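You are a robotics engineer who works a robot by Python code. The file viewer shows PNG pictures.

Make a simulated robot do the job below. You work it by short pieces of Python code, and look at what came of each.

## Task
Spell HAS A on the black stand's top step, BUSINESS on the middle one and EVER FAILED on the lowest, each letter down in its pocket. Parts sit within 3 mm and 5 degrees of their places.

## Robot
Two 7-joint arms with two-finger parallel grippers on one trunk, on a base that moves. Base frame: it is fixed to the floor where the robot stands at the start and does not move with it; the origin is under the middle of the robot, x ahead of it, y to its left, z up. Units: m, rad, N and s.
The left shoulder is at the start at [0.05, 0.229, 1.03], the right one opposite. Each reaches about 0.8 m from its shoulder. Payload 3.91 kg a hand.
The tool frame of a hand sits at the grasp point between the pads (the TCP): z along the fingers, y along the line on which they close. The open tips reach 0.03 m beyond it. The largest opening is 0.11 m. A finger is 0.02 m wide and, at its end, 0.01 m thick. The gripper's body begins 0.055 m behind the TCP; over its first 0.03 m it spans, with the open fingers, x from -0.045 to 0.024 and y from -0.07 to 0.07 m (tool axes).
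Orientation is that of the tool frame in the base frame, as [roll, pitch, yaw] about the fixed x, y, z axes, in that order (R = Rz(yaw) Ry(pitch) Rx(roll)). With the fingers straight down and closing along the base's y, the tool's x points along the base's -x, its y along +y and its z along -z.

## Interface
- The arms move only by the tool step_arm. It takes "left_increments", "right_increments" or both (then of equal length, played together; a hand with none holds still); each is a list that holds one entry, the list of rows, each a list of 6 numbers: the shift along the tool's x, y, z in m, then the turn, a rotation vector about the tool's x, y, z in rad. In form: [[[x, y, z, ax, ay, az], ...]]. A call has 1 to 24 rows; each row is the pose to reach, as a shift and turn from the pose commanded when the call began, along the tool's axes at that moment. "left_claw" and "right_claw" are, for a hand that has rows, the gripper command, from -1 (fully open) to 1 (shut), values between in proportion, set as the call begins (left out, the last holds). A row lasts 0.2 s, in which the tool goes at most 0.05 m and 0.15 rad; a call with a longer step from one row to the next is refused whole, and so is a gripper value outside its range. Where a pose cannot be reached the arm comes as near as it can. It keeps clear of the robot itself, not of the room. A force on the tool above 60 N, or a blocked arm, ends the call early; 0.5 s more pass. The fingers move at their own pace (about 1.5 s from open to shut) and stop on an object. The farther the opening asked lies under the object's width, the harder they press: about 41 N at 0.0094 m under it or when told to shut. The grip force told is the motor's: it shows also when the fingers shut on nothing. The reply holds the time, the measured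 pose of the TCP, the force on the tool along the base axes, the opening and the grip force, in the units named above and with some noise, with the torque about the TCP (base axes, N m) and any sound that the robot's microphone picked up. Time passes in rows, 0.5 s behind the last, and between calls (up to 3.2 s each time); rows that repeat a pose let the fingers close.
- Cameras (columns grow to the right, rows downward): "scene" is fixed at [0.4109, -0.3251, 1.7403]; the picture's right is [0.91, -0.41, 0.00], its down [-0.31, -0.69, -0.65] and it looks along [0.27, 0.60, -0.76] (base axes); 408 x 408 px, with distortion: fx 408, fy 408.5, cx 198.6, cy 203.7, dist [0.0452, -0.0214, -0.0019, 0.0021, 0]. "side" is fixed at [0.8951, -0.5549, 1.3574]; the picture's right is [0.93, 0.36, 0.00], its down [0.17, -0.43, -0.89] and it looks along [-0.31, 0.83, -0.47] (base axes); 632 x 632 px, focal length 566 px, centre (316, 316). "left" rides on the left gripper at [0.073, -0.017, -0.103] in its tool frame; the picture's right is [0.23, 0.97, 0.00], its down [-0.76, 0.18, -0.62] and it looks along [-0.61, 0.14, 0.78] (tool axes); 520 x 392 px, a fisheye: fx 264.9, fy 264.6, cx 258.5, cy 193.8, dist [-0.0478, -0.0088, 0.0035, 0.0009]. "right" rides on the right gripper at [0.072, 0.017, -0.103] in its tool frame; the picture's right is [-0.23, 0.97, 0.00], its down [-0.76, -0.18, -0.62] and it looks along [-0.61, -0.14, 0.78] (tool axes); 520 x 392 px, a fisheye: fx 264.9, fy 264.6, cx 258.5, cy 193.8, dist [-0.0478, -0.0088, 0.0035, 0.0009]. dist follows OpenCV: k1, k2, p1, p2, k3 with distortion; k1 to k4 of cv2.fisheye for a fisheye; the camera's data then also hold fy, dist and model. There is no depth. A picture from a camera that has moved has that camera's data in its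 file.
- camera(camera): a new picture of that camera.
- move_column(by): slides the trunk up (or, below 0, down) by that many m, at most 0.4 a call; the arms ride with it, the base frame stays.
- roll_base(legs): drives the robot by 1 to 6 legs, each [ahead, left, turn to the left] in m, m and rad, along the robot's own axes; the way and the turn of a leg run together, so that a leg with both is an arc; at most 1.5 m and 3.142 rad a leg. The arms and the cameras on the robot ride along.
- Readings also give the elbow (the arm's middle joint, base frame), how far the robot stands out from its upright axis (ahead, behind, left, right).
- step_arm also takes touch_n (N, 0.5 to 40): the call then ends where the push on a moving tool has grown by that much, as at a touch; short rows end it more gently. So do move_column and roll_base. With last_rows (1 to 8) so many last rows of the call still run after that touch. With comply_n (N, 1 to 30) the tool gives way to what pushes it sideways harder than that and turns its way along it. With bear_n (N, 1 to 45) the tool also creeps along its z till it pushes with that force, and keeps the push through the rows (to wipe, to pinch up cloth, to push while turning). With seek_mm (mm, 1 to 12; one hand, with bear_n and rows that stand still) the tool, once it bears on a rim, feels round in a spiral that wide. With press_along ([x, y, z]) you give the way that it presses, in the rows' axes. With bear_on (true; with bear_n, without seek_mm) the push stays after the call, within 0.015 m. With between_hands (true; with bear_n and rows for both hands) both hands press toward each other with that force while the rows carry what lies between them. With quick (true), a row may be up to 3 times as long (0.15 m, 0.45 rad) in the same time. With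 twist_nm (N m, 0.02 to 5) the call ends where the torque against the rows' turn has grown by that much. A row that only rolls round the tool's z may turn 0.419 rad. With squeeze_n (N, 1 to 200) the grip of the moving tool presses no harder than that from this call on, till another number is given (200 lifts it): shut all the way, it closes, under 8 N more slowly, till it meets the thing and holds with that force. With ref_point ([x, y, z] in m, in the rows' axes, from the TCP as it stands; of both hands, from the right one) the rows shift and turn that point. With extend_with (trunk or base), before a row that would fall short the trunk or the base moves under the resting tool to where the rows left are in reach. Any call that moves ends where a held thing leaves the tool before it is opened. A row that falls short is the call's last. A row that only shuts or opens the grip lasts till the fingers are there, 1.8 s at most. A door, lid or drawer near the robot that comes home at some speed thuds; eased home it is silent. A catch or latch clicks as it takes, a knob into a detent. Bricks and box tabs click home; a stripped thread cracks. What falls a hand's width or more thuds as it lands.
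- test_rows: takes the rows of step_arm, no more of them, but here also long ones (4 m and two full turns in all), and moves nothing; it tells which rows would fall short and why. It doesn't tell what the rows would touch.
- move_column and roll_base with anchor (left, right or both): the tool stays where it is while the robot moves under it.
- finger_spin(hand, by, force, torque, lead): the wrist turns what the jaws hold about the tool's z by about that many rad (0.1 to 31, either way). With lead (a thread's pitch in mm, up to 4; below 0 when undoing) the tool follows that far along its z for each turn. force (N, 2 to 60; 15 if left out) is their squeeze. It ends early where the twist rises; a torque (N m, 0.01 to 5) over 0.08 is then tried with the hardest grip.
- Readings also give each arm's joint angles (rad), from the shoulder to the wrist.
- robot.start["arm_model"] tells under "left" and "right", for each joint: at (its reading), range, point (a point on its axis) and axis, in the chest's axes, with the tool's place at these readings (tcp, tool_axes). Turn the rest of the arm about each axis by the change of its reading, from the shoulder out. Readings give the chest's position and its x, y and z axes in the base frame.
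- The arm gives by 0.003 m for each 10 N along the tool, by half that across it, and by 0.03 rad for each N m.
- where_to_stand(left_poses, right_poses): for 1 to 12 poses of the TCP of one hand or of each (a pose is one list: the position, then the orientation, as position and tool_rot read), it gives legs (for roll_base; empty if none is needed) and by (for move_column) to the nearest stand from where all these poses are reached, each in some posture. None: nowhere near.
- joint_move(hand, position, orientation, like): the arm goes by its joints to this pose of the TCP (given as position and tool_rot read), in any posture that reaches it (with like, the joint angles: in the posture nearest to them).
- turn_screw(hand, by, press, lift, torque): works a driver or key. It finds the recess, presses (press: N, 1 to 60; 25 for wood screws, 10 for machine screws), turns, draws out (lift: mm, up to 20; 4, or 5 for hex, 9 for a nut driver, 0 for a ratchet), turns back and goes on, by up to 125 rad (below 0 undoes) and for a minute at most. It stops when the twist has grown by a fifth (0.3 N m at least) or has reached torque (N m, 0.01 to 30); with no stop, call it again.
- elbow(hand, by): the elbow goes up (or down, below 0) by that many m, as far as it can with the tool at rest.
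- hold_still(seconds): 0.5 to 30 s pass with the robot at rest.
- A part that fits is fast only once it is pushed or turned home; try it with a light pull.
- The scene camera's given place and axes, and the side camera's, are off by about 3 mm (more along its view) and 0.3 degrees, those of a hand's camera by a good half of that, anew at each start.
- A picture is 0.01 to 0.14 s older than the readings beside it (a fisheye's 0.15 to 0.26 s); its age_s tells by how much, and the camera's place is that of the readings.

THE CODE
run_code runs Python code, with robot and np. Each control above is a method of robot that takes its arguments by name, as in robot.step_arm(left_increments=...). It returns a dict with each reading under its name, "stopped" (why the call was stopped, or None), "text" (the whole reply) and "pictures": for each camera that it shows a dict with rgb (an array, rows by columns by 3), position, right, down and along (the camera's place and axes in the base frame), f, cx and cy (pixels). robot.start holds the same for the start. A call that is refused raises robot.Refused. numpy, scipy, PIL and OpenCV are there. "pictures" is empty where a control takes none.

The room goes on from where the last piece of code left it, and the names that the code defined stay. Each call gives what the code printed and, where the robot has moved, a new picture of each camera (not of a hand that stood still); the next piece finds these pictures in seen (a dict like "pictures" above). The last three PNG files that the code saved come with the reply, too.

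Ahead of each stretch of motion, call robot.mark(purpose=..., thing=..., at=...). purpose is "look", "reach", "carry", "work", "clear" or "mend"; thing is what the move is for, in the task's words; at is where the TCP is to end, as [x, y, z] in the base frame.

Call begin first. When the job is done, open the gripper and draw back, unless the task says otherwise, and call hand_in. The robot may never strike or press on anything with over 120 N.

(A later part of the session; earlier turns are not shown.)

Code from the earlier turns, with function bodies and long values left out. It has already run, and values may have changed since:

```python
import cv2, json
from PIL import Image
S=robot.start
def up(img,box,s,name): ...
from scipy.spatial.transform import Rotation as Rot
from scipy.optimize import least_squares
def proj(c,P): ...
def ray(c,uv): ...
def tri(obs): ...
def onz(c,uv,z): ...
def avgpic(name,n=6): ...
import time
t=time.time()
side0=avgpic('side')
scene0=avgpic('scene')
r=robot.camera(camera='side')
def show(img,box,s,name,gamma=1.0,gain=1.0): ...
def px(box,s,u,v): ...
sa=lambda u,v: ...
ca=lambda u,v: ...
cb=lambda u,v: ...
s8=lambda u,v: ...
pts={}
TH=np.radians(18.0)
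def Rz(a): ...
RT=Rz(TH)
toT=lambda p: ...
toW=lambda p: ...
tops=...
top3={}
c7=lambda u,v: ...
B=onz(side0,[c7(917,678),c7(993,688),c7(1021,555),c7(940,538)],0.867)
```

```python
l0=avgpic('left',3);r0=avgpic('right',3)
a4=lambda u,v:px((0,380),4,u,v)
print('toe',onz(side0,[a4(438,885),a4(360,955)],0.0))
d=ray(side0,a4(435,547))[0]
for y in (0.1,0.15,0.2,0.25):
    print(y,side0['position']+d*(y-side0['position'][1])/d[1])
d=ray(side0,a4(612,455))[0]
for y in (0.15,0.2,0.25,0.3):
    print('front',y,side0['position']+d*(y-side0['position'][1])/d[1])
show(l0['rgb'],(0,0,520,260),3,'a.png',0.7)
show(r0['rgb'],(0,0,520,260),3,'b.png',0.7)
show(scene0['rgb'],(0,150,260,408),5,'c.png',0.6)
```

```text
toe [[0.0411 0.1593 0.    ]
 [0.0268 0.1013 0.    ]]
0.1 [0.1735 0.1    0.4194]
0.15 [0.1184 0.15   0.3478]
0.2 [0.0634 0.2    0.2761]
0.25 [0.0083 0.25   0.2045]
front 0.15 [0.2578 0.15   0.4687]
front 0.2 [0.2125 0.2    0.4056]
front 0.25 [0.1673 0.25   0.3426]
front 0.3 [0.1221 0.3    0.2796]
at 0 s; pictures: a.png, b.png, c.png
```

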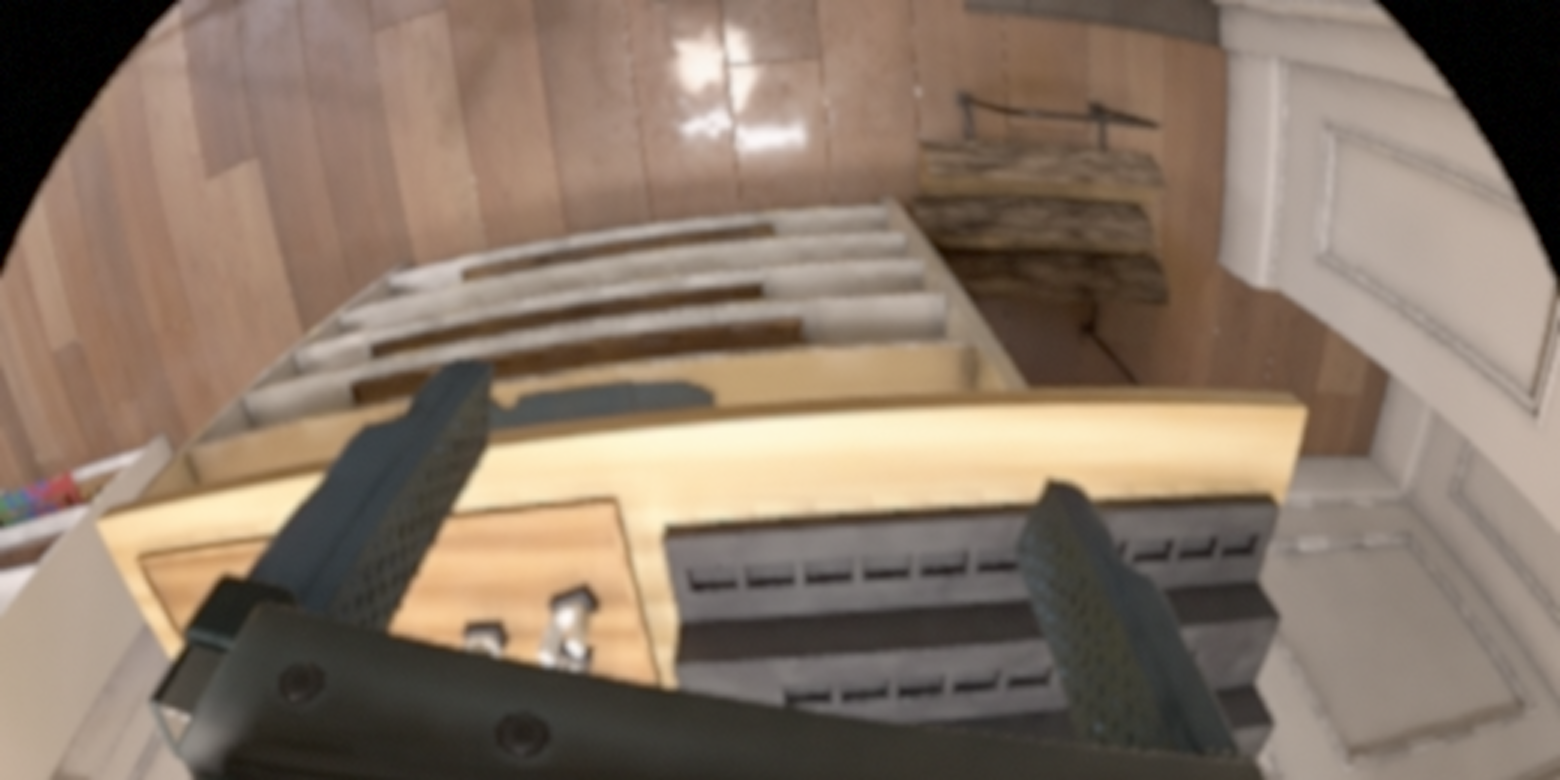

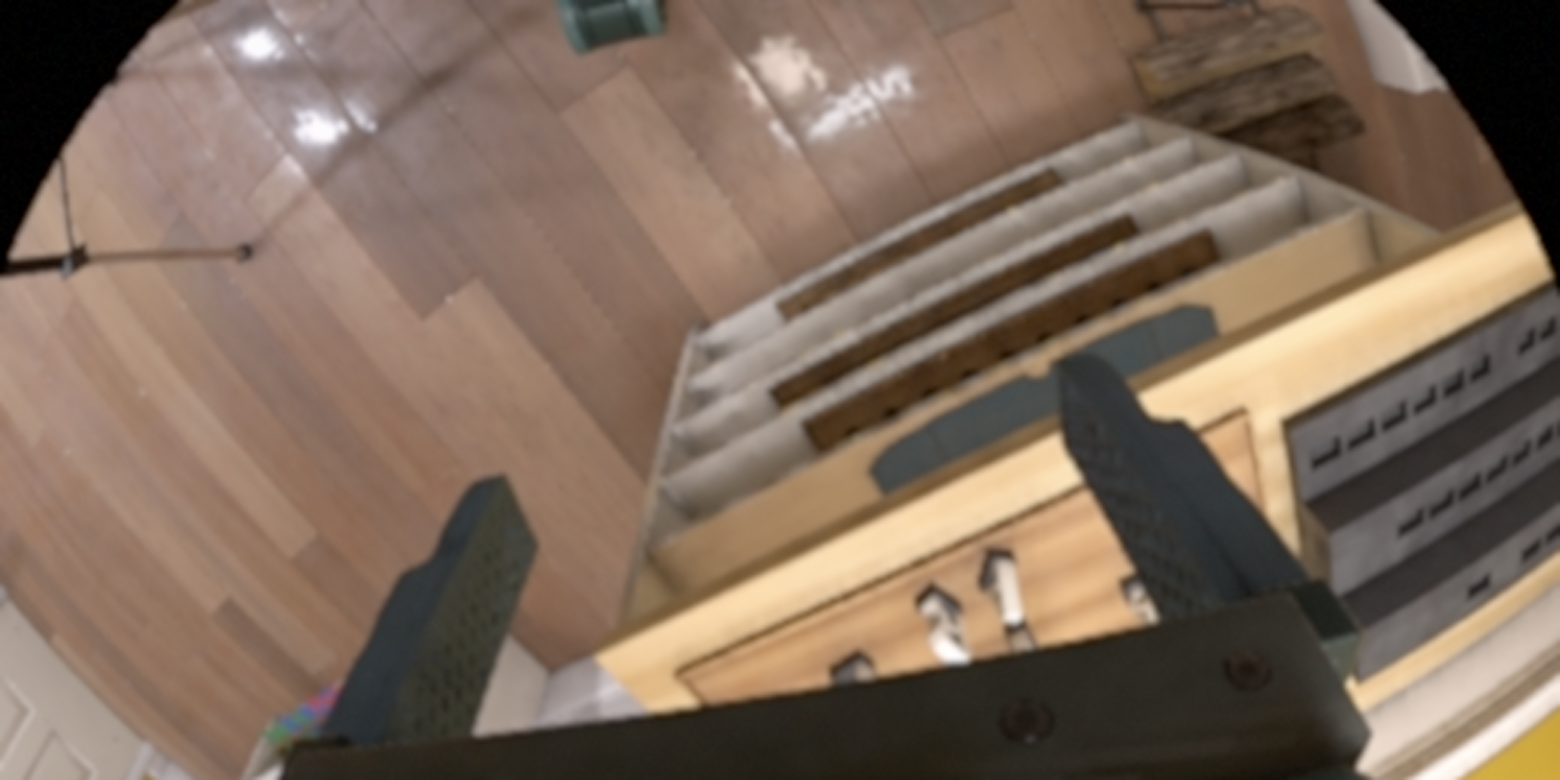

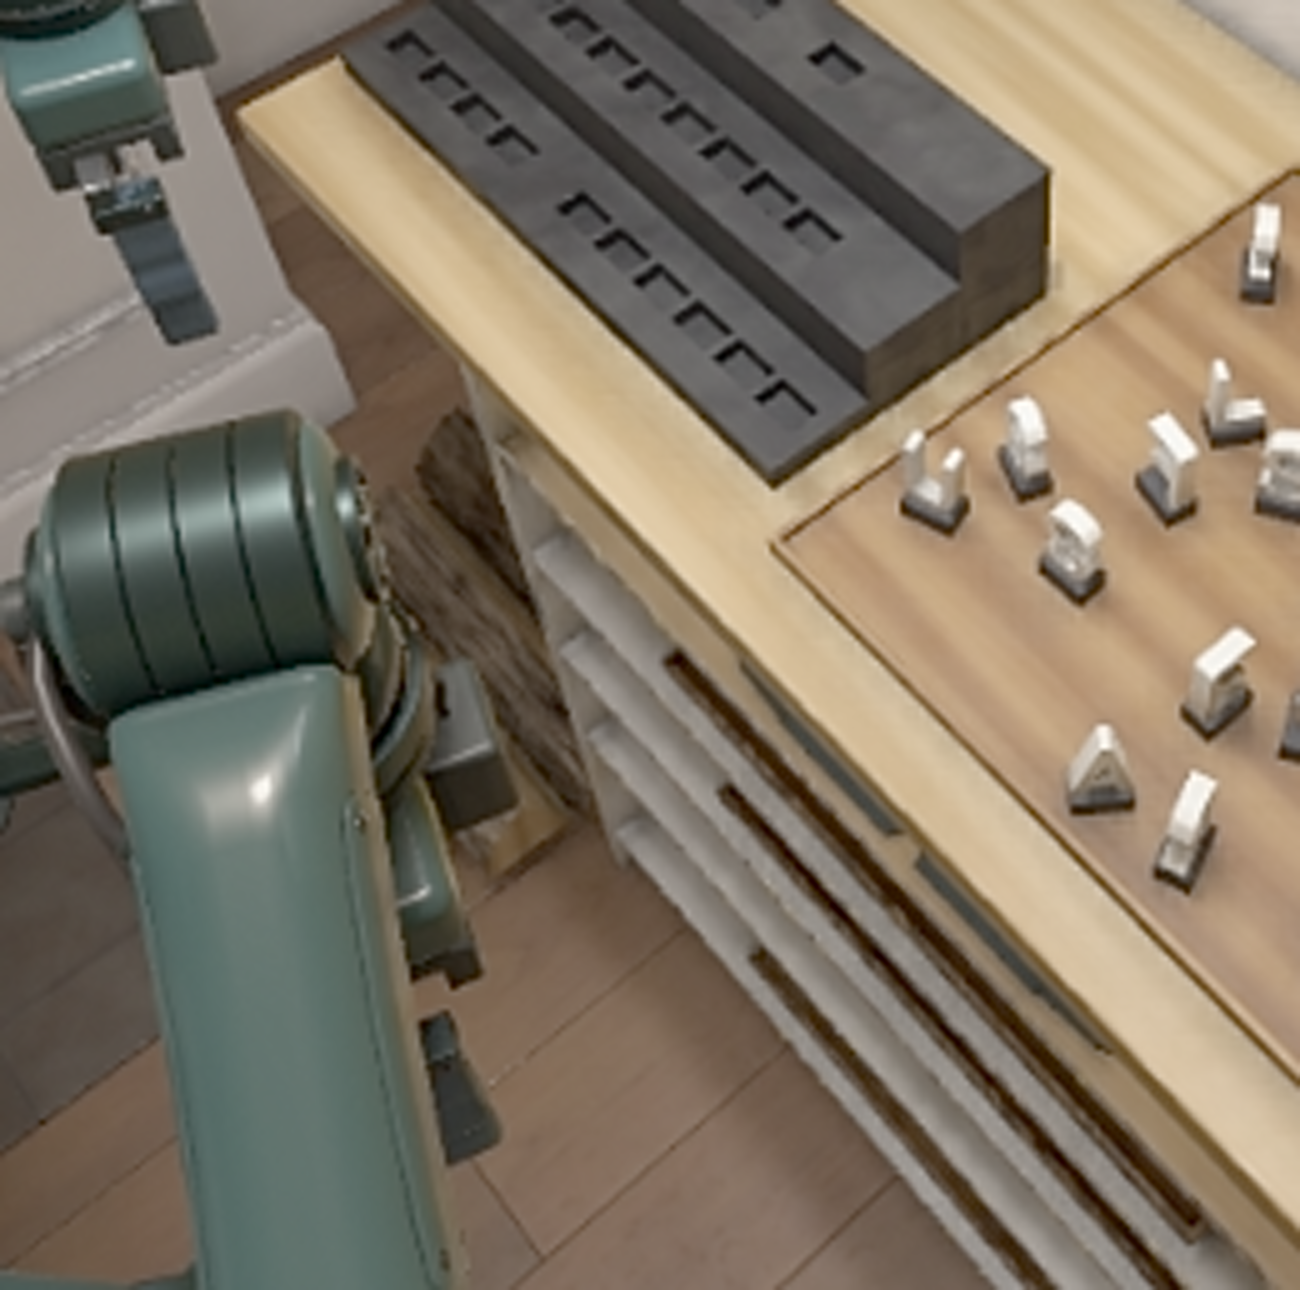

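```python
h3=lambda u,v:px((0,0),3,u,v); c5=lambda u,v:px((0,150),5,u,v)
def T(n,obs):
    p,e=tri(obs);print(n,'T',toT(p),e)
T('cab bottom left',[(l0,h3(888,200)),(r0,h3(1128,118)),(scene0,c5(620,865))])
T('cab bottom right',[(l0,h3(392,268)),(r0,h3(695,327))])
T('drawer bottom left',[(l0,h3(962,343)),(r0,h3(1358,210)),(scene0,c5(500,447))])
T('table corner right',[(l0,h3(97,520)),(r0,h3(597,657))])
T('table corner left',[(l0,h3(1305,405)),(scene0,c5(240,112))])
T('hoop foot',[(l0,h3(965,98)),(r0,h3(1143,5))])
T('hoop top',[(l0,h3(1158,125)),(side0,a4(1040,68))])
T('hoop top near',[(l0,h3(1080,118)),(side0,a4(1005,200))])
T('log',[(l0,h3(922,143)),(r0,h3(1135,57))])
print('wall left',toT(onz(l0,[h3(1222,265),h3(1220,50)],0)))
print('tripod',toT(onz(r0,[h3(245,252)],0)))
print('hearth',toT(onz(side0,[a4(836,460)],0)))
d=ray(r0,h3(620,40))[0]
for z in (0.35,0.4,0.45,0.5): print('knee',r0['position']+d*(z-r0['position'][2])/d[2])
d=ray(r0,h3(580,55))[0]
for z in (0.35,0.4,0.45,0.5): print('knee',r0['position']+d*(z-r0['position'][2])/d[2])
def poseT(v,u,z,yaw,tilt=0):
    # yaw: direction of tool x in the table frame
    R=Rz(TH+yaw)@np.diag([1,-1,-1.])@Rot.from_rotvec([0,tilt,0]).as_matrix()
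    return list(toW([v,u,z]))+list(Rot.from_matrix(R).as_euler('xyz'))
for ps in ([poseT(0.977,-0.075,0.85,np.pi)],[poseT(0.92,-0.316,0.85,np.pi)],[poseT(0.92,-0.316,0.85,np.pi),poseT(0.81,0.43,0.95,np.pi/2)]):
    r=robot.where_to_stand(right_poses=ps);print(r['text'])
    r=robot.where_to_stand(left_poses=ps);print(r['text'])
```

```text
cab bottom left T [0.58   0.3718 0.023 ] [array([-0.3, -0.4]), array([-0.2, -0.7]), array([ 0.9, -1.1])]
cab bottom right T [ 0.5702 -0.4239  0.0632] [array([ 0.2, -0.4]), array([-0. ,  0.5])]
drawer bottom left T [0.5762 0.3506 0.6598] [array([ 0.1, -0.2]), array([2.1, 0.5]), array([0.9, 1.9])]
table corner right T [ 0.5685 -0.4425  0.7955] [array([0.1, 0.2]), array([-0.1, -0.2])]
table corner left T [0.5603 0.5829 0.8084] [array([0.6, 1.2]), array([-0.2,  0.9])]
hoop foot T [ 0.4142  0.5051 -0.0029] [array([ 0.1, -0.2]), array([-0. ,  0.2])]
hoop top T [0.4173 0.7114 0.2545] [array([0.2, 0.6]), array([-0.7,  0.2])]
hoop top near T [0.4126 0.6122 0.203 ] [array([-1. , -2.2]), array([ 3.1, -1.2])]
log T [0.488  0.4278 0.0346] [array([0.1, 0.1]), array([-0.1,  0. ])]
wall left [[0.6774 0.9854 0.    ]
 [0.2716 0.9608 0.    ]]
tripod [[-0.0777 -1.0507  0.    ]]
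hearth [[0.2685 0.5239 0.    ]]
knee [ 0.2069 -0.1599  0.35  ]
knee [ 0.211  -0.1511  0.4   ]
knee [ 0.215  -0.1423  0.45  ]
knee [ 0.219  -0.1335  0.5   ]
knee [ 0.2095 -0.2075  0.35  ]
knee [ 0.2134 -0.1961  0.4   ]
knee [ 0.2172 -0.1846  0.45  ]
knee [ 0.2211 -0.1732  0.5   ]
legs: [[0.3, -0.075, 0.0], [0.0, 0.0, 1.571]]
by: 0.0
legs: [[0.3, -0.075, 0.0], [0.0, 0.0, -1.047]]
by: 0.0
legs: [[0.3, -0.075, 0.0], [0.0, 0.0, 1.047]]
by: 0.0
legs: [[0.375, -0.3, 0.0], [0.0, 0.0, -0.262]]
by: 0.0
legs: [[0.225, 0.15, 0.0], [0.0, 0.0, 1.571]]
by: 0.0
legs: [[0.225, 0.15, 0.0], [0.0, 0.0, -1.047]]
by: 0.0
at 0 s; pictures: scene, side
```

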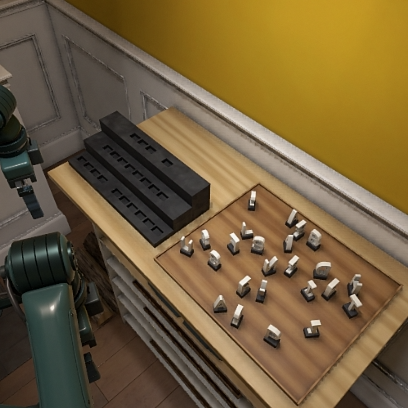

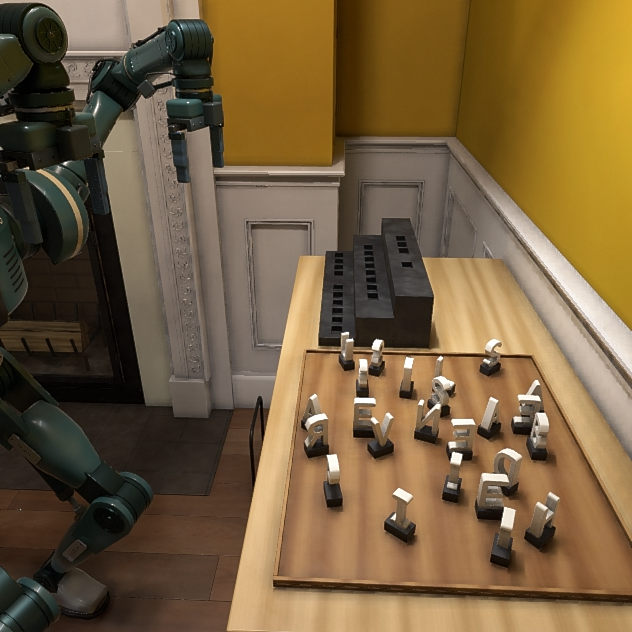

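```python
for n,z,L in [('low',0.822,[(333,968),(417,969),(331,1030),(415,1031),(360,384),(425,385),(348,638),(424,640),(354,529),(424,530)]),('mid',0.868,[(620,704),(703,706),(708,757),(591,320),(659,321)]),('top',0.9135,[(893,455),(974,457),(983,502),(847,248),(918,249)])]:
    print(n);print(toT(onz(side0,[s8(*p) for p in L],z)))
for k,p in pts.items(): print(k,toT(p))
AM=S['arm_model']['right']
qa=np.array(AM['at']);QR=np.array(AM['range']);JP=np.array(AM['point']);JA=np.array(AM['axis']);JA/=np.linalg.norm(JA,axis=1)[:,None]
TCP0=np.array(AM['tcp']);TR0=np.array(AM['tool_axes']).T
def fk(q,full=False):
    R=np.eye(3);t=np.zeros(3);P=[];A=[]
    for i in range(7):
        P.append(R@JP[i]+t);A.append(R@JA[i])
        Ri=Rot.from_rotvec(JA[i]*(q[i]-qa[i])).as_matrix()
        t=R@(JP[i]-Ri@JP[i])+t;R=R@Ri
    p=R@TCP0+t;Rr=R@TR0
    return (p,Rr,np.array(P),np.array(A)) if full else (p,Rr)
p,R,P,A=fk(np.zeros(7),True);print(p,R,P,A,sep='\n')
```

```text
low
[[0.6617 0.1745 0.822 ]
 [0.6824 0.175  0.822 ]
 [0.662  0.1435 0.822 ]
 [0.6822 0.144  0.822 ]
 [0.6605 0.5678 0.822 ]
 [0.6815 0.5679 0.822 ]
 [0.661  0.3702 0.822 ]
 [0.6826 0.3699 0.822 ]
 [0.6611 0.4489 0.822 ]
 [0.682  0.4492 0.822 ]]
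mid
[[0.732  0.2326 0.868 ]
 [0.7529 0.2325 0.868 ]
 [0.7527 0.2031 0.868 ]
 [0.7316 0.5068 0.868 ]
 [0.7523 0.507  0.868 ]]
top
[[0.8021 0.29   0.9135]
 [0.8229 0.2896 0.9135]
 [0.8221 0.2598 0.9135]
 [0.8021 0.4475 0.9135]
 [0.8225 0.4477 0.9135]]
low near front [0.6381 0.1258 0.822 ]
low far front [0.6376 0.5843 0.8214]
mid near front [0.7069 0.1256 0.8678]
mid far front [0.7053 0.5782 0.8671]
top near front [0.7759 0.1249 0.9137]
top near back [0.8457 0.1268 0.913 ]
top far front [0.7759 0.5775 0.9133]
top far back [0.8463 0.5815 0.9129]
bot near back [0.8459 0.126  0.8049]
bot near front [0.6378 0.1275 0.8035]
table far front [0.5681 0.5888 0.8048]
[ 0.05   -0.2289 -0.8   ]
[[-1.      0.      0.0001]
 [ 0.      1.      0.    ]
 [-0.0001  0.     -1.    ]]
[[ 0.05   -0.1646  0.    ]
 [ 0.05   -0.229   0.    ]
 [ 0.05   -0.229  -0.093 ]
 [ 0.07   -0.229  -0.31  ]
 [ 0.0501 -0.229  -0.4061]
 [ 0.05   -0.229  -0.61  ]
 [ 0.05   -0.229  -0.665 ]]
[[ 0.     -1.      0.    ]
 [-1.      0.     -0.    ]
 [ 0.      0.0001 -1.    ]
 [ 0.     -1.     -0.0001]
 [ 0.      0.0001 -1.    ]
 [ 0.     -1.     -0.0001]
 [ 0.0001  0.     -1.    ]]
at 0 s; pictures: none, as the robot has not moved
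```

```python
from scipy.ndimage import map_coordinates, gaussian_filter
def arc(cx,cz,rx,rz,a0,a1,n=10):
    a=np.radians(np.linspace(a0,a1,n));return [(cx+rx*np.cos(t),cz+rz*np.sin(t)) for t in a]
GL={'A':[[(-1,0),(0,1),(1,0)],[(-.62,.35),(.62,.35)]],'E':[[(1,0),(-1,0),(-1,1),(1,1)],[(-1,.5),(.6,.5)]],'F':[[(-1,0),(-1,1),(1,1)],[(-1,.52),(.6,.52)]],
'H':[[(-1,0),(-1,1)],[(1,0),(1,1)],[(-1,.5),(1,.5)]],'I':[[(-.6,0),(.6,0)],[(-.6,1),(.6,1)],[(0,0),(0,1)]],'L':[[(-1,1),(-1,0),(1,0)]],'N':[[(-1,0),(-1,1),(1,0),(1,1)]],
'T':[[(-1,1),(1,1)],[(0,0),(0,1)]],'V':[[(-1,1),(0,0),(1,1)]],'U':[[(-1,1)]+arc(0,.28,1,.28,180,360)+[(1,1)]],
'D':[[(-1,0),(-1,1)]+arc(-.2,.5,1.2,.5,90,-90)+[(-1,0)]],'P':[[(-1,0),(-1,1)]+arc(0.1,.73,.9,.27,90,-90)+[(-1,.46)]],
'R':[[(-1,0),(-1,1)]+arc(0.1,.73,.9,.27,90,-90)+[(-1,.46)],[(0,.46),(1,0)]],
'B':[[(-1,0),(-1,1)]+arc(0.05,.76,.8,.24,90,-90)+[(-1,.52)]+arc(0.1,.26,.9,.26,90,-90)+[(-1,0)]],
'S':[arc(0,.75,.95,.25,30,270)+arc(0,.25,.95,.25,90,-150)]}
FW,FD,FH=0.031,0.020,0.012; GH=0.050; GT=0.012; GR=0.0033; ZT=0.806
RES=0.0002
def gmask(ch,infl=0):
    m=np.zeros((300,200),np.uint8)
    for st in GL[ch]:
        p=np.array([((x*0.012)/RES+100,(GR-0.0005+z*(GH-2*GR+0.0005))/RES+10) for x,z in st])
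        cv2.polylines(m,[np.round(p*16).astype(np.int32)],False,1,int(round(2*(GR+infl)/RES)),cv2.LINE_8,4)
    return m
GM={c:gmask(c) for c in GL}
def slab(o,d,lo,hi):
    d=np.where(np.abs(d)<1e-9,1e-9,d);t0=(lo-o)/d;t1=(hi-o)/d
    return np.minimum(t0,t1).max(-1),np.maximum(t0,t1).min(-1)
# a letter's pose: (R,p): origin at the middle of the foot's bottom, x to the reader's right, y away from the reader
def cast(o,D,R,p,ch,ns=40):
    ol=(o-p)@R;Dl=D@R
    a,b=slab(ol,Dl,np.array([-FW/2,-FD/2,0]),np.array([FW/2,FD/2,FH]))
    tf=np.where(a<b,a,np.inf)
    a,b=slab(ol,Dl,np.array([-0.0165,-GT/2,FH]),np.array([0.0165,GT/2,FH+GH+0.001]))
    tg=np.full(len(D),np.inf);i=np.nonzero(a<b)[0]
    if len(i):
        t=a[i,None]+(b-a)[i,None]*np.linspace(0,1,ns)
        X=ol[0]+Dl[i,0,None]*t;Z=ol[2]+Dl[i,2,None]*t-FH
        h=GM[ch][np.round(Z/RES+10).astype(int),np.round(X/RES+100).astype(int)]>0
        tg[i]=np.where(h,t,np.inf).min(1)
    return tf,tg
def lpose(l): return Rz(TH+l['yaw']),toW([l['v'],l['u'],l.get('z',ZT)])
def render(c,box,s,letters):
    x0,y0,x1,y1=box
    U,V=np.meshgrid(x0+(np.arange((x1-x0)*s)+.5)/s-.5,y0+(np.arange((y1-y0)*s)+.5)/s-.5)
    D=ray(c,np.stack([U.ravel(),V.ravel()],-1));best=np.full(len(D),np.inf);lab=np.zeros(len(D),int)
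    for j,(ch,R,p) in enumerate(letters):
        w=p+R[:,2]*0.03-c['position'];dist=np.linalg.norm(w)
        i=np.nonzero(D@w>np.sqrt(max(dist**2-0.04**2,0)))[0]
        if not len(i): continue
        tf,tg=cast(c['position'],D[i],R,p,ch)
        for t,k in ((tf,2*j+1),(tg,2*j+2)):
            m=t<best[i];best[i[m]]=t[m];lab[i[m]]=k
    return lab.reshape(U.shape)
def overlay(c,box,s,letters,name,gamma=0.8):
    im=show(c['rgb'],box,s,None,gamma);lab=render(c,box,s,letters)
    e=(lab!=np.roll(lab,1,0))|(lab!=np.roll(lab,1,1))
    im[e]=(0,255,0);Image.fromarray(im).save(name)
# rough first guesses
LET={k:dict(ch=k[0],v=toT(p)[0],u=toT(p)[1],yaw=0.) for k,p in top3.items()}
def dark(c):
    g=c['rgb'].astype(np.float32);return g[...,0]
def yawscan(k):
    l=LET[k];sc=[]
    for yaw in np.radians(np.arange(0,360,10)):
        tot=0
        for c in (side0,scene0):
            ll=dict(l,yaw=yaw)
            if k=='L': ll['v']+=0.012*np.cos(yaw);ll['u']+=0.012*np.sin(yaw)
            R,p=lpose(ll);uv=proj(c,p+[0,0,0.03])[0];w=int(c['f']*0.045/np.linalg.norm(p-c['position']))
            box=(int(uv[0])-w,int(uv[1])-w,int(uv[0])+w,int(uv[1])+w)
            lab=render(c,box,1,[(l['ch'],R,p)]);im=c['rgb'][box[1]:box[3],box[0]:box[2]]
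            dk=np.clip((85-im[...,0])/25,-1,1);wh=np.clip((im[...,2]/(im[...,0]+1)-0.6)/0.12,-1,1)*(im[...,0]>70)-(im[...,0]<=70)
            tot+=dk[lab==1].sum()+wh[lab==2].sum()
        sc.append(tot)
    sc=np.array(sc);i=sc.argmax();return np.radians(10*i),sc[i],sc[(i+18)%36]
for k in LET:
    y,a,b=yawscan(k);LET[k]['yaw']=y;print(k,round(np.degrees(y)),round(a),round(b))
LET['L']['v']+=0.012*np.cos(LET['L']['yaw']);LET['L']['u']+=0.012*np.sin(LET['L']['yaw'])
allL=lambda D=None:[(l['ch'],*lpose(l)) for l in (D or LET).values()]
overlay(side0,(290,320,580,580),5,allL(),'a.png');overlay(scene0,(170,180,380,355),7,allL(),'b.png')
```

```text
U 110 362 362
S1 250 389 364
S2 270 376 367
F 80 216 205
L 330 216 -126
S3 310 457 421
S4 220 353 347
A1 130 196 196
R 20 336 262
E1 0 143 142
V 20 245 245
N 170 345 261
E2 40 195 184
A2 50 418 418
A3 20 240 240
E3 120 271 173
B 260 671 570
D 320 541 443
I1 70 396 396
E4 350 538 467
H 40 516 516
T 70 503 503
I2 140 425 425
P 280 668 341
at 0 s; pictures: a.png, b.png
```

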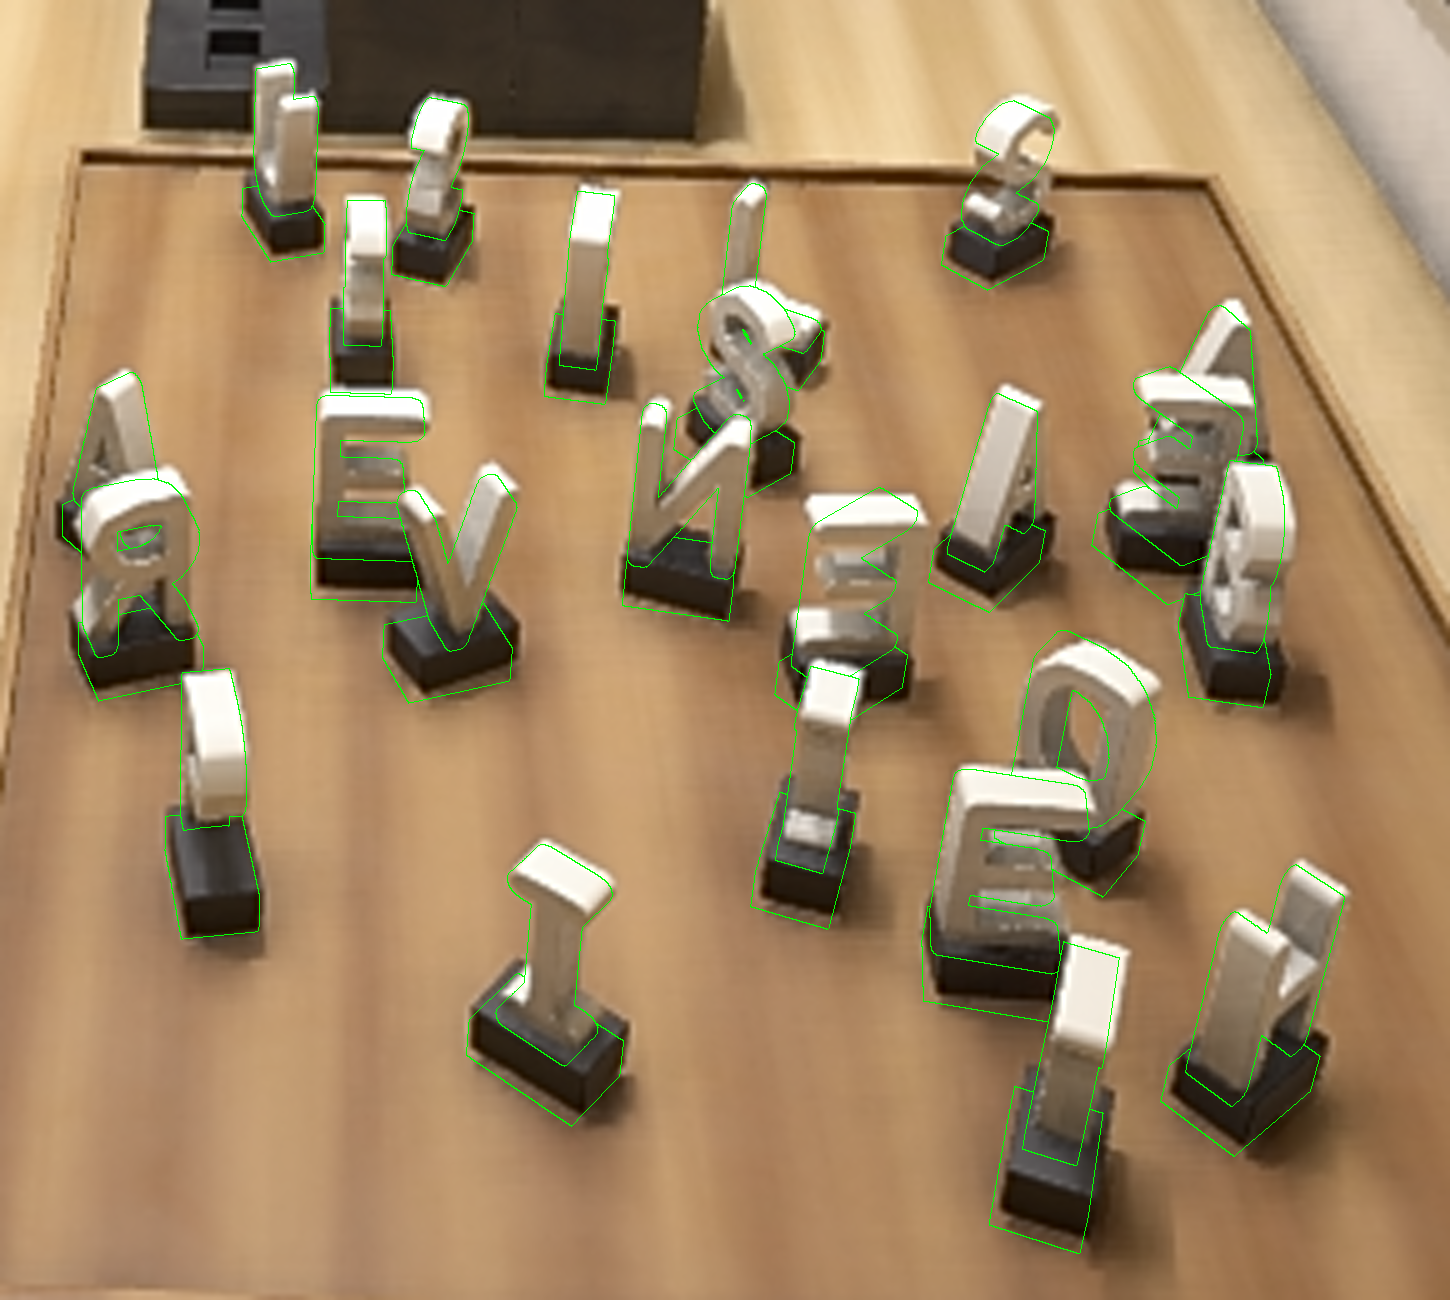

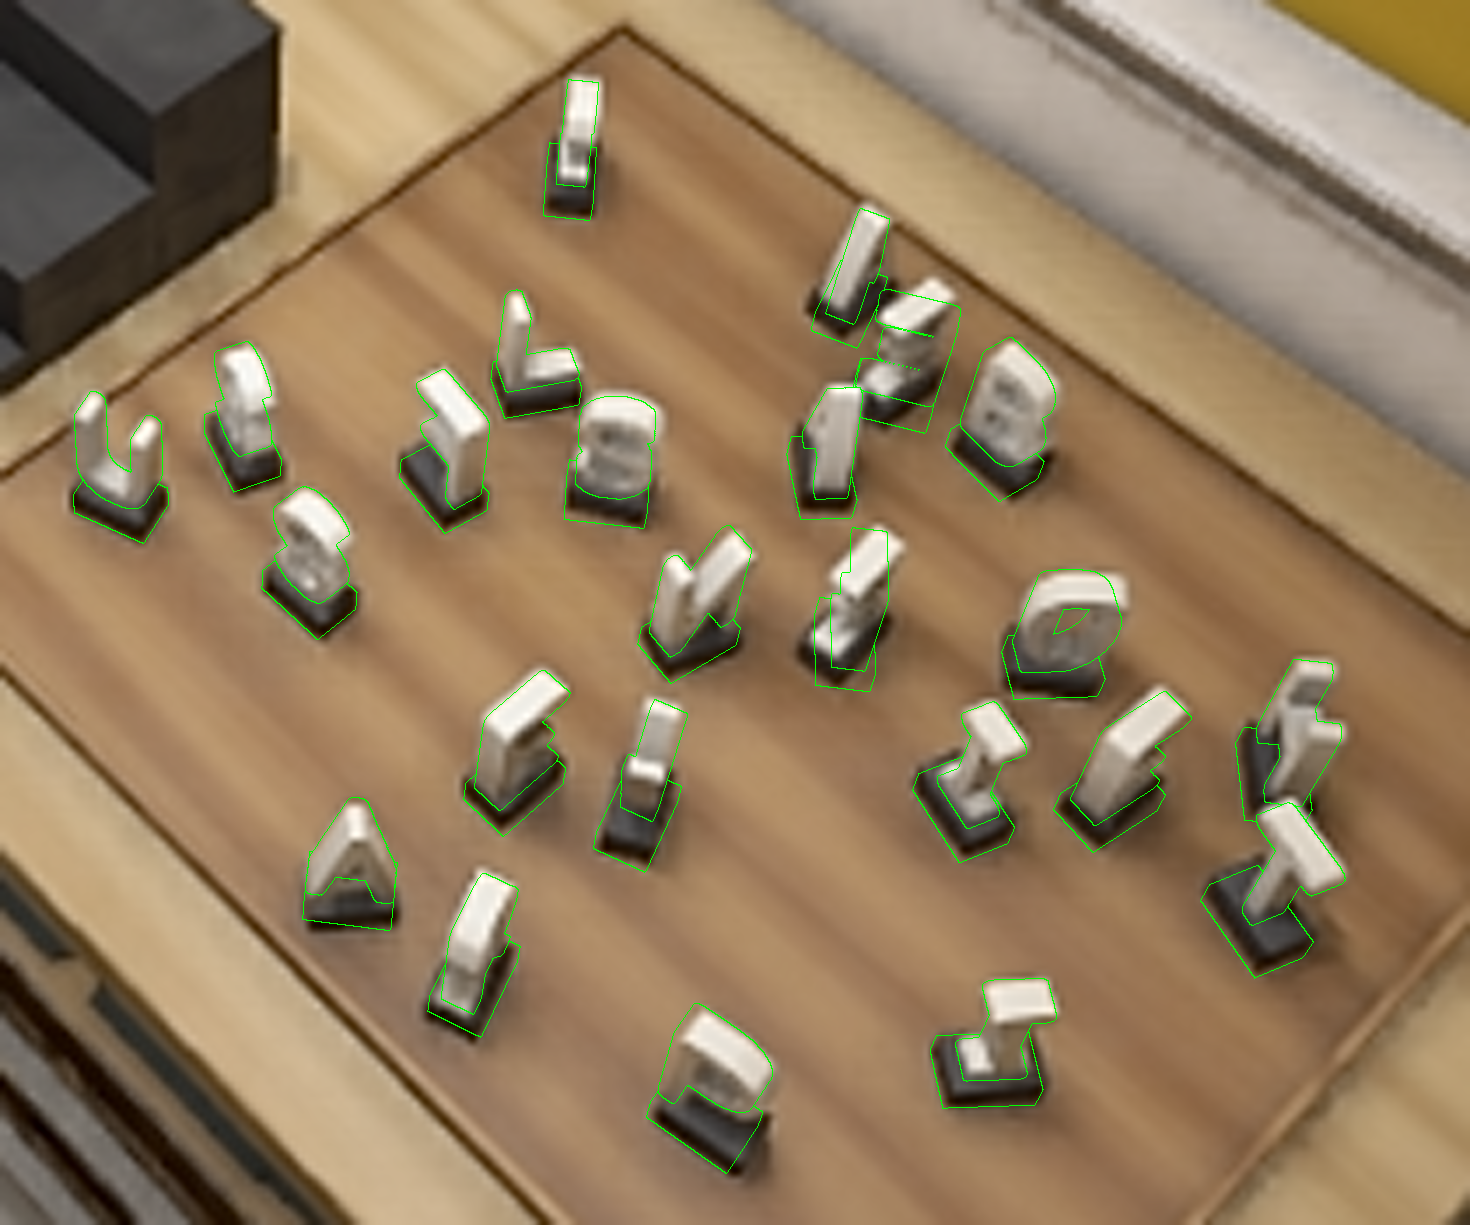

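```python
for k,y in dict(R=200,E2=178,E3=175,E4=355,D=140,S4=40).items(): LET[k]['yaw']=np.radians(y)
ZT=0.809;GH=0.048;GM={c:gmask(c) for c in GL}
def box_edges():
    E=[]
    for ax in range(3):
        o=[i for i in range(3) if i!=ax]
        for s0 in (-1,1):
            for s1 in (-1,1):
                a=np.zeros(3);a[o[0]]=s0;a[o[1]]=s1;b=a.copy();a[ax]=-1;b[ax]=1
                n0=np.zeros(3);n0[o[0]]=s0;n1=np.zeros(3);n1[o[1]]=s1
                E.append((a,b,n0,n1))
    return E
BE=box_edges()
def unit2loc(X,dims=None):
    w,d,h=dims if dims is not None else (FW,FD,FH)
    return (np.array(X)+[0,0,1])*np.array([w,d,h])/2
def lum(c,mode='r'):
    g=c['rgb'].astype(np.float32)
    return g[...,0] if mode=='r' else g.mean(-1)
def edge_find(g,uv,n,rng,pol,step=0.2):
    s=np.arange(-rng-1,rng+1+1e-6,step)
    P=uv[:,None]+n[:,None]*s[None,:,None]
    pr=map_coordinates(g,[P[...,1],P[...,0]],order=3,mode='nearest',prefilter=False)
    gr=np.gradient(pr,step,axis=1)*pol
    if pol==0: gr=np.abs(np.gradient(pr,step,axis=1))
    ok=np.abs(s)<=rng;g2=np.where(ok[None],gr,-1e9);i=g2.argmax(1);r=np.arange(len(uv))
    a,b,c_=gr[r,i-1],gr[r,i],gr[r,i+1]
    off=np.clip(0.5*(a-c_)/np.minimum(a-2*b+c_,-1e-6),-1,1)
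    good=(b>=a)&(b>=c_)
    return s[i]+off*step,np.where(good,b,0)
def foot_obs(c,g,ch,R,p,others,rng=2.0,ming=8,blocked=None,dims=None):
    ol=(c['position']-p)@R;X=[];N=[]
    for a,b,n0,n1 in BE:
        A_,B_=unit2loc(a,dims),unit2loc(b,dims);m=(A_+B_)/2
        f0=(ol-m)@n0>0;f1=(ol-m)@n1>0
        if f0==f1: continue
        ua,ub=proj(c,[R@A_+p,R@B_+p]);Lp=np.linalg.norm(ub-ua)
        if Lp<3.5: continue
        t=(ub-ua)/Lp;n=np.array([t[1],-t[0]]);cen=proj(c,R@unit2loc([0,0,0],dims)+p)[0]
        if n@(ua-cen)<0:n=-n
        for s in np.arange(1.5,Lp-1.49,1.0)/Lp: X.append(a+(b-a)*s);N.append(n)
    X=np.array(X);N=np.array(N);uv=proj(c,unit2loc(X,dims)@R.T+p);ok=np.ones(len(X),bool)
    T_=np.stack([-N[:,1],N[:,0]],-1)
    for o in (-1.5*N,1.8*N,1.5*T_,-1.5*T_):
        D=ray(c,uv+o);tf,tg=cast(c['position'],D,R,p,ch);ok&=~np.isfinite(tg)
        for ch2,R2,p2 in others:
            tf,tg=cast(c['position'],D,R2,p2,ch2);ok&=~np.isfinite(tg)&~np.isfinite(tf)
        if blocked is not None: ok&=~blocked(uv+o)
    H,W=g.shape;ok&=(uv[:,0]>4)&(uv[:,0]<W-5)&(uv[:,1]>4)&(uv[:,1]<H-5)
    X,N,uv=X[ok],N[ok],uv[ok]
    if not len(X): return X,N,uv
    s,m=edge_find(g,uv,N,rng,1);ok=m>ming
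    return X[ok],N[ok],(uv+N*s[:,None])[ok]
def near(k,D=None,r=0.12):
    D=D or LET;l=D[k]
    return [(m['ch'],*lpose(m)) for j,m in D.items() if j!=k and np.hypot(m['v']-l['v'],m['u']-l['u'])<r]
def adj(c,x):
    c=dict(c);Rr=Rot.from_rotvec(x[3:6]).as_matrix();c['position']=c['position']+x[:3]
    for k in ('right','down','along'): c[k]=Rr@c[k]
    return c
keys=list(LET);xs=np.zeros(12);bias=np.zeros(2)
gs=[lum(side0),lum(scene0)]
for it,rng in enumerate([3,2.5,2,1.5,1.2]):
    cams=[adj(side0,xs[:6]),adj(scene0,xs[6:])]
    O=[[foot_obs(c,g,LET[k]['ch'],*lpose(LET[k]),near(k),rng*(1 if j==0 else 0.7)) for k in keys] for j,(c,g) in enumerate(zip(cams,gs))]
    def res(x):
        cams=[adj(side0,x[:6]),adj(scene0,x[6:12])];out=[]
        for j,c in enumerate(cams):
            for i,k in enumerate(keys):
                X,N,uv=O[j][i]
                if not len(X): continue
                v,u,yaw=x[18+3*i:21+3*i]
                P=unit2loc(X,x[13:16])@Rz(TH+yaw).T+toW([v,u,x[12]])
                out.append(((proj(c,P)-uv)*N).sum(1)+x[16+j])
        out.append(x[:12]/np.tile([.003]*3+[.005]*3,2)*0.5);out.append(x[16:18]*2)
        return np.concatenate(out)
    x0=np.r_[xs,ZT,FW,FD,FH,bias,np.ravel([[LET[k]['v'],LET[k]['u'],LET[k]['yaw']] for k in keys])]
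    sol=least_squares(res,x0,loss='soft_l1',f_scale=0.3,x_scale='jac',max_nfev=12);x=sol.x
    xs=x[:12];bias=x[16:18];ZT=x[12]
    if it>1: FW,FD,FH=x[13:16]
    for i,k in enumerate(keys): LET[k]['v'],LET[k]['u'],LET[k]['yaw']=x[18+3*i:21+3*i]
    print(it,x[:18],np.std(sol.fun))
for i,k in enumerate(keys): print(k,round(LET[k]['v'],4),round(LET[k]['u'],4),round(np.degrees(LET[k]['yaw']),1),len(O[0][i][0]),len(O[1][i][0]))
overlay(adj(side0,xs[:6]),(290,320,580,580),5,allL(),'a.png');overlay(adj(scene0,xs[6:]),(170,180,380,355),7,allL(),'b.png')
```

```text
0 [-0.0002 -0.0003 -0.0001 -0.0001  0.0004  0.0002  0.0002  0.0002  0.0002  0.0002 -0.0001 -0.0002  0.8091  0.0314  0.0198  0.014   0.0152  0.0745] 0.31342280476105605
1 [ 0.0002 -0.001   0.0009  0.0002 -0.0001  0.0011 -0.0002  0.001  -0.0009 -0.0003 -0.0015  0.0001  0.8098  0.0317  0.02    0.0143 -0.0792 -0.0021] 0.23296941837089316
2 [ 0.0002 -0.001   0.0009  0.0002 -0.0001  0.0011 -0.0002  0.001  -0.0009 -0.0002 -0.0016 -0.      0.8099  0.0317  0.0199  0.0142 -0.0618  0.0083] 0.19161909219024592
3 [ 0.0002 -0.0011  0.0009  0.0002  0.      0.0012 -0.0002  0.0011 -0.0009 -0.0004 -0.0016 -0.      0.81    0.0317  0.0199  0.0143 -0.0708  0.0129] 0.15598700546252003
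4 [ 0.0002 -0.001   0.0009  0.0002 -0.      0.0011 -0.0002  0.001  -0.0009 -0.0003 -0.0016  0.      0.81    0.0317  0.02    0.0143 -0.0747  0.0166] 0.15578187160898702
U 0.6908 0.0512 108.1 26 13
S1 0.7428 0.0357 247.9 23 12
S2 0.7165 -0.0291 271.5 22 13
F 0.7894 -0.0277 77.8 35 13
L 0.8511 -0.0201 328.5 13 12
S3 0.8355 -0.0736 298.8 23 14
S4 0.9415 0.046 40.9 29 11
A1 0.6408 -0.1279 142.4 9 13
R 0.6483 -0.1784 200.7 32 16
E1 0.7166 -0.1349 1.0 25 14
V 0.7396 -0.1733 28.7 44 20
N 0.8084 -0.1387 159.3 39 14
E2 0.85 -0.177 184.2 27 13
A2 0.9035 -0.1226 45.0 31 12
A3 0.9789 -0.0757 -2.5 3 9
E3 0.956 -0.1161 177.1 25 9
B 0.961 -0.1651 267.4 38 13
D 0.8976 -0.2349 129.4 17 14
I1 0.8283 -0.2492 72.6 56 22
E4 0.8694 -0.2821 358.7 38 14
H 0.9212 -0.3164 40.7 37 9
T 0.8697 -0.3433 69.9 64 25
I2 0.7555 -0.3153 142.7 56 23
P 0.6738 -0.2653 280.9 55 15
at 0 s; pictures: a.png, b.png
```

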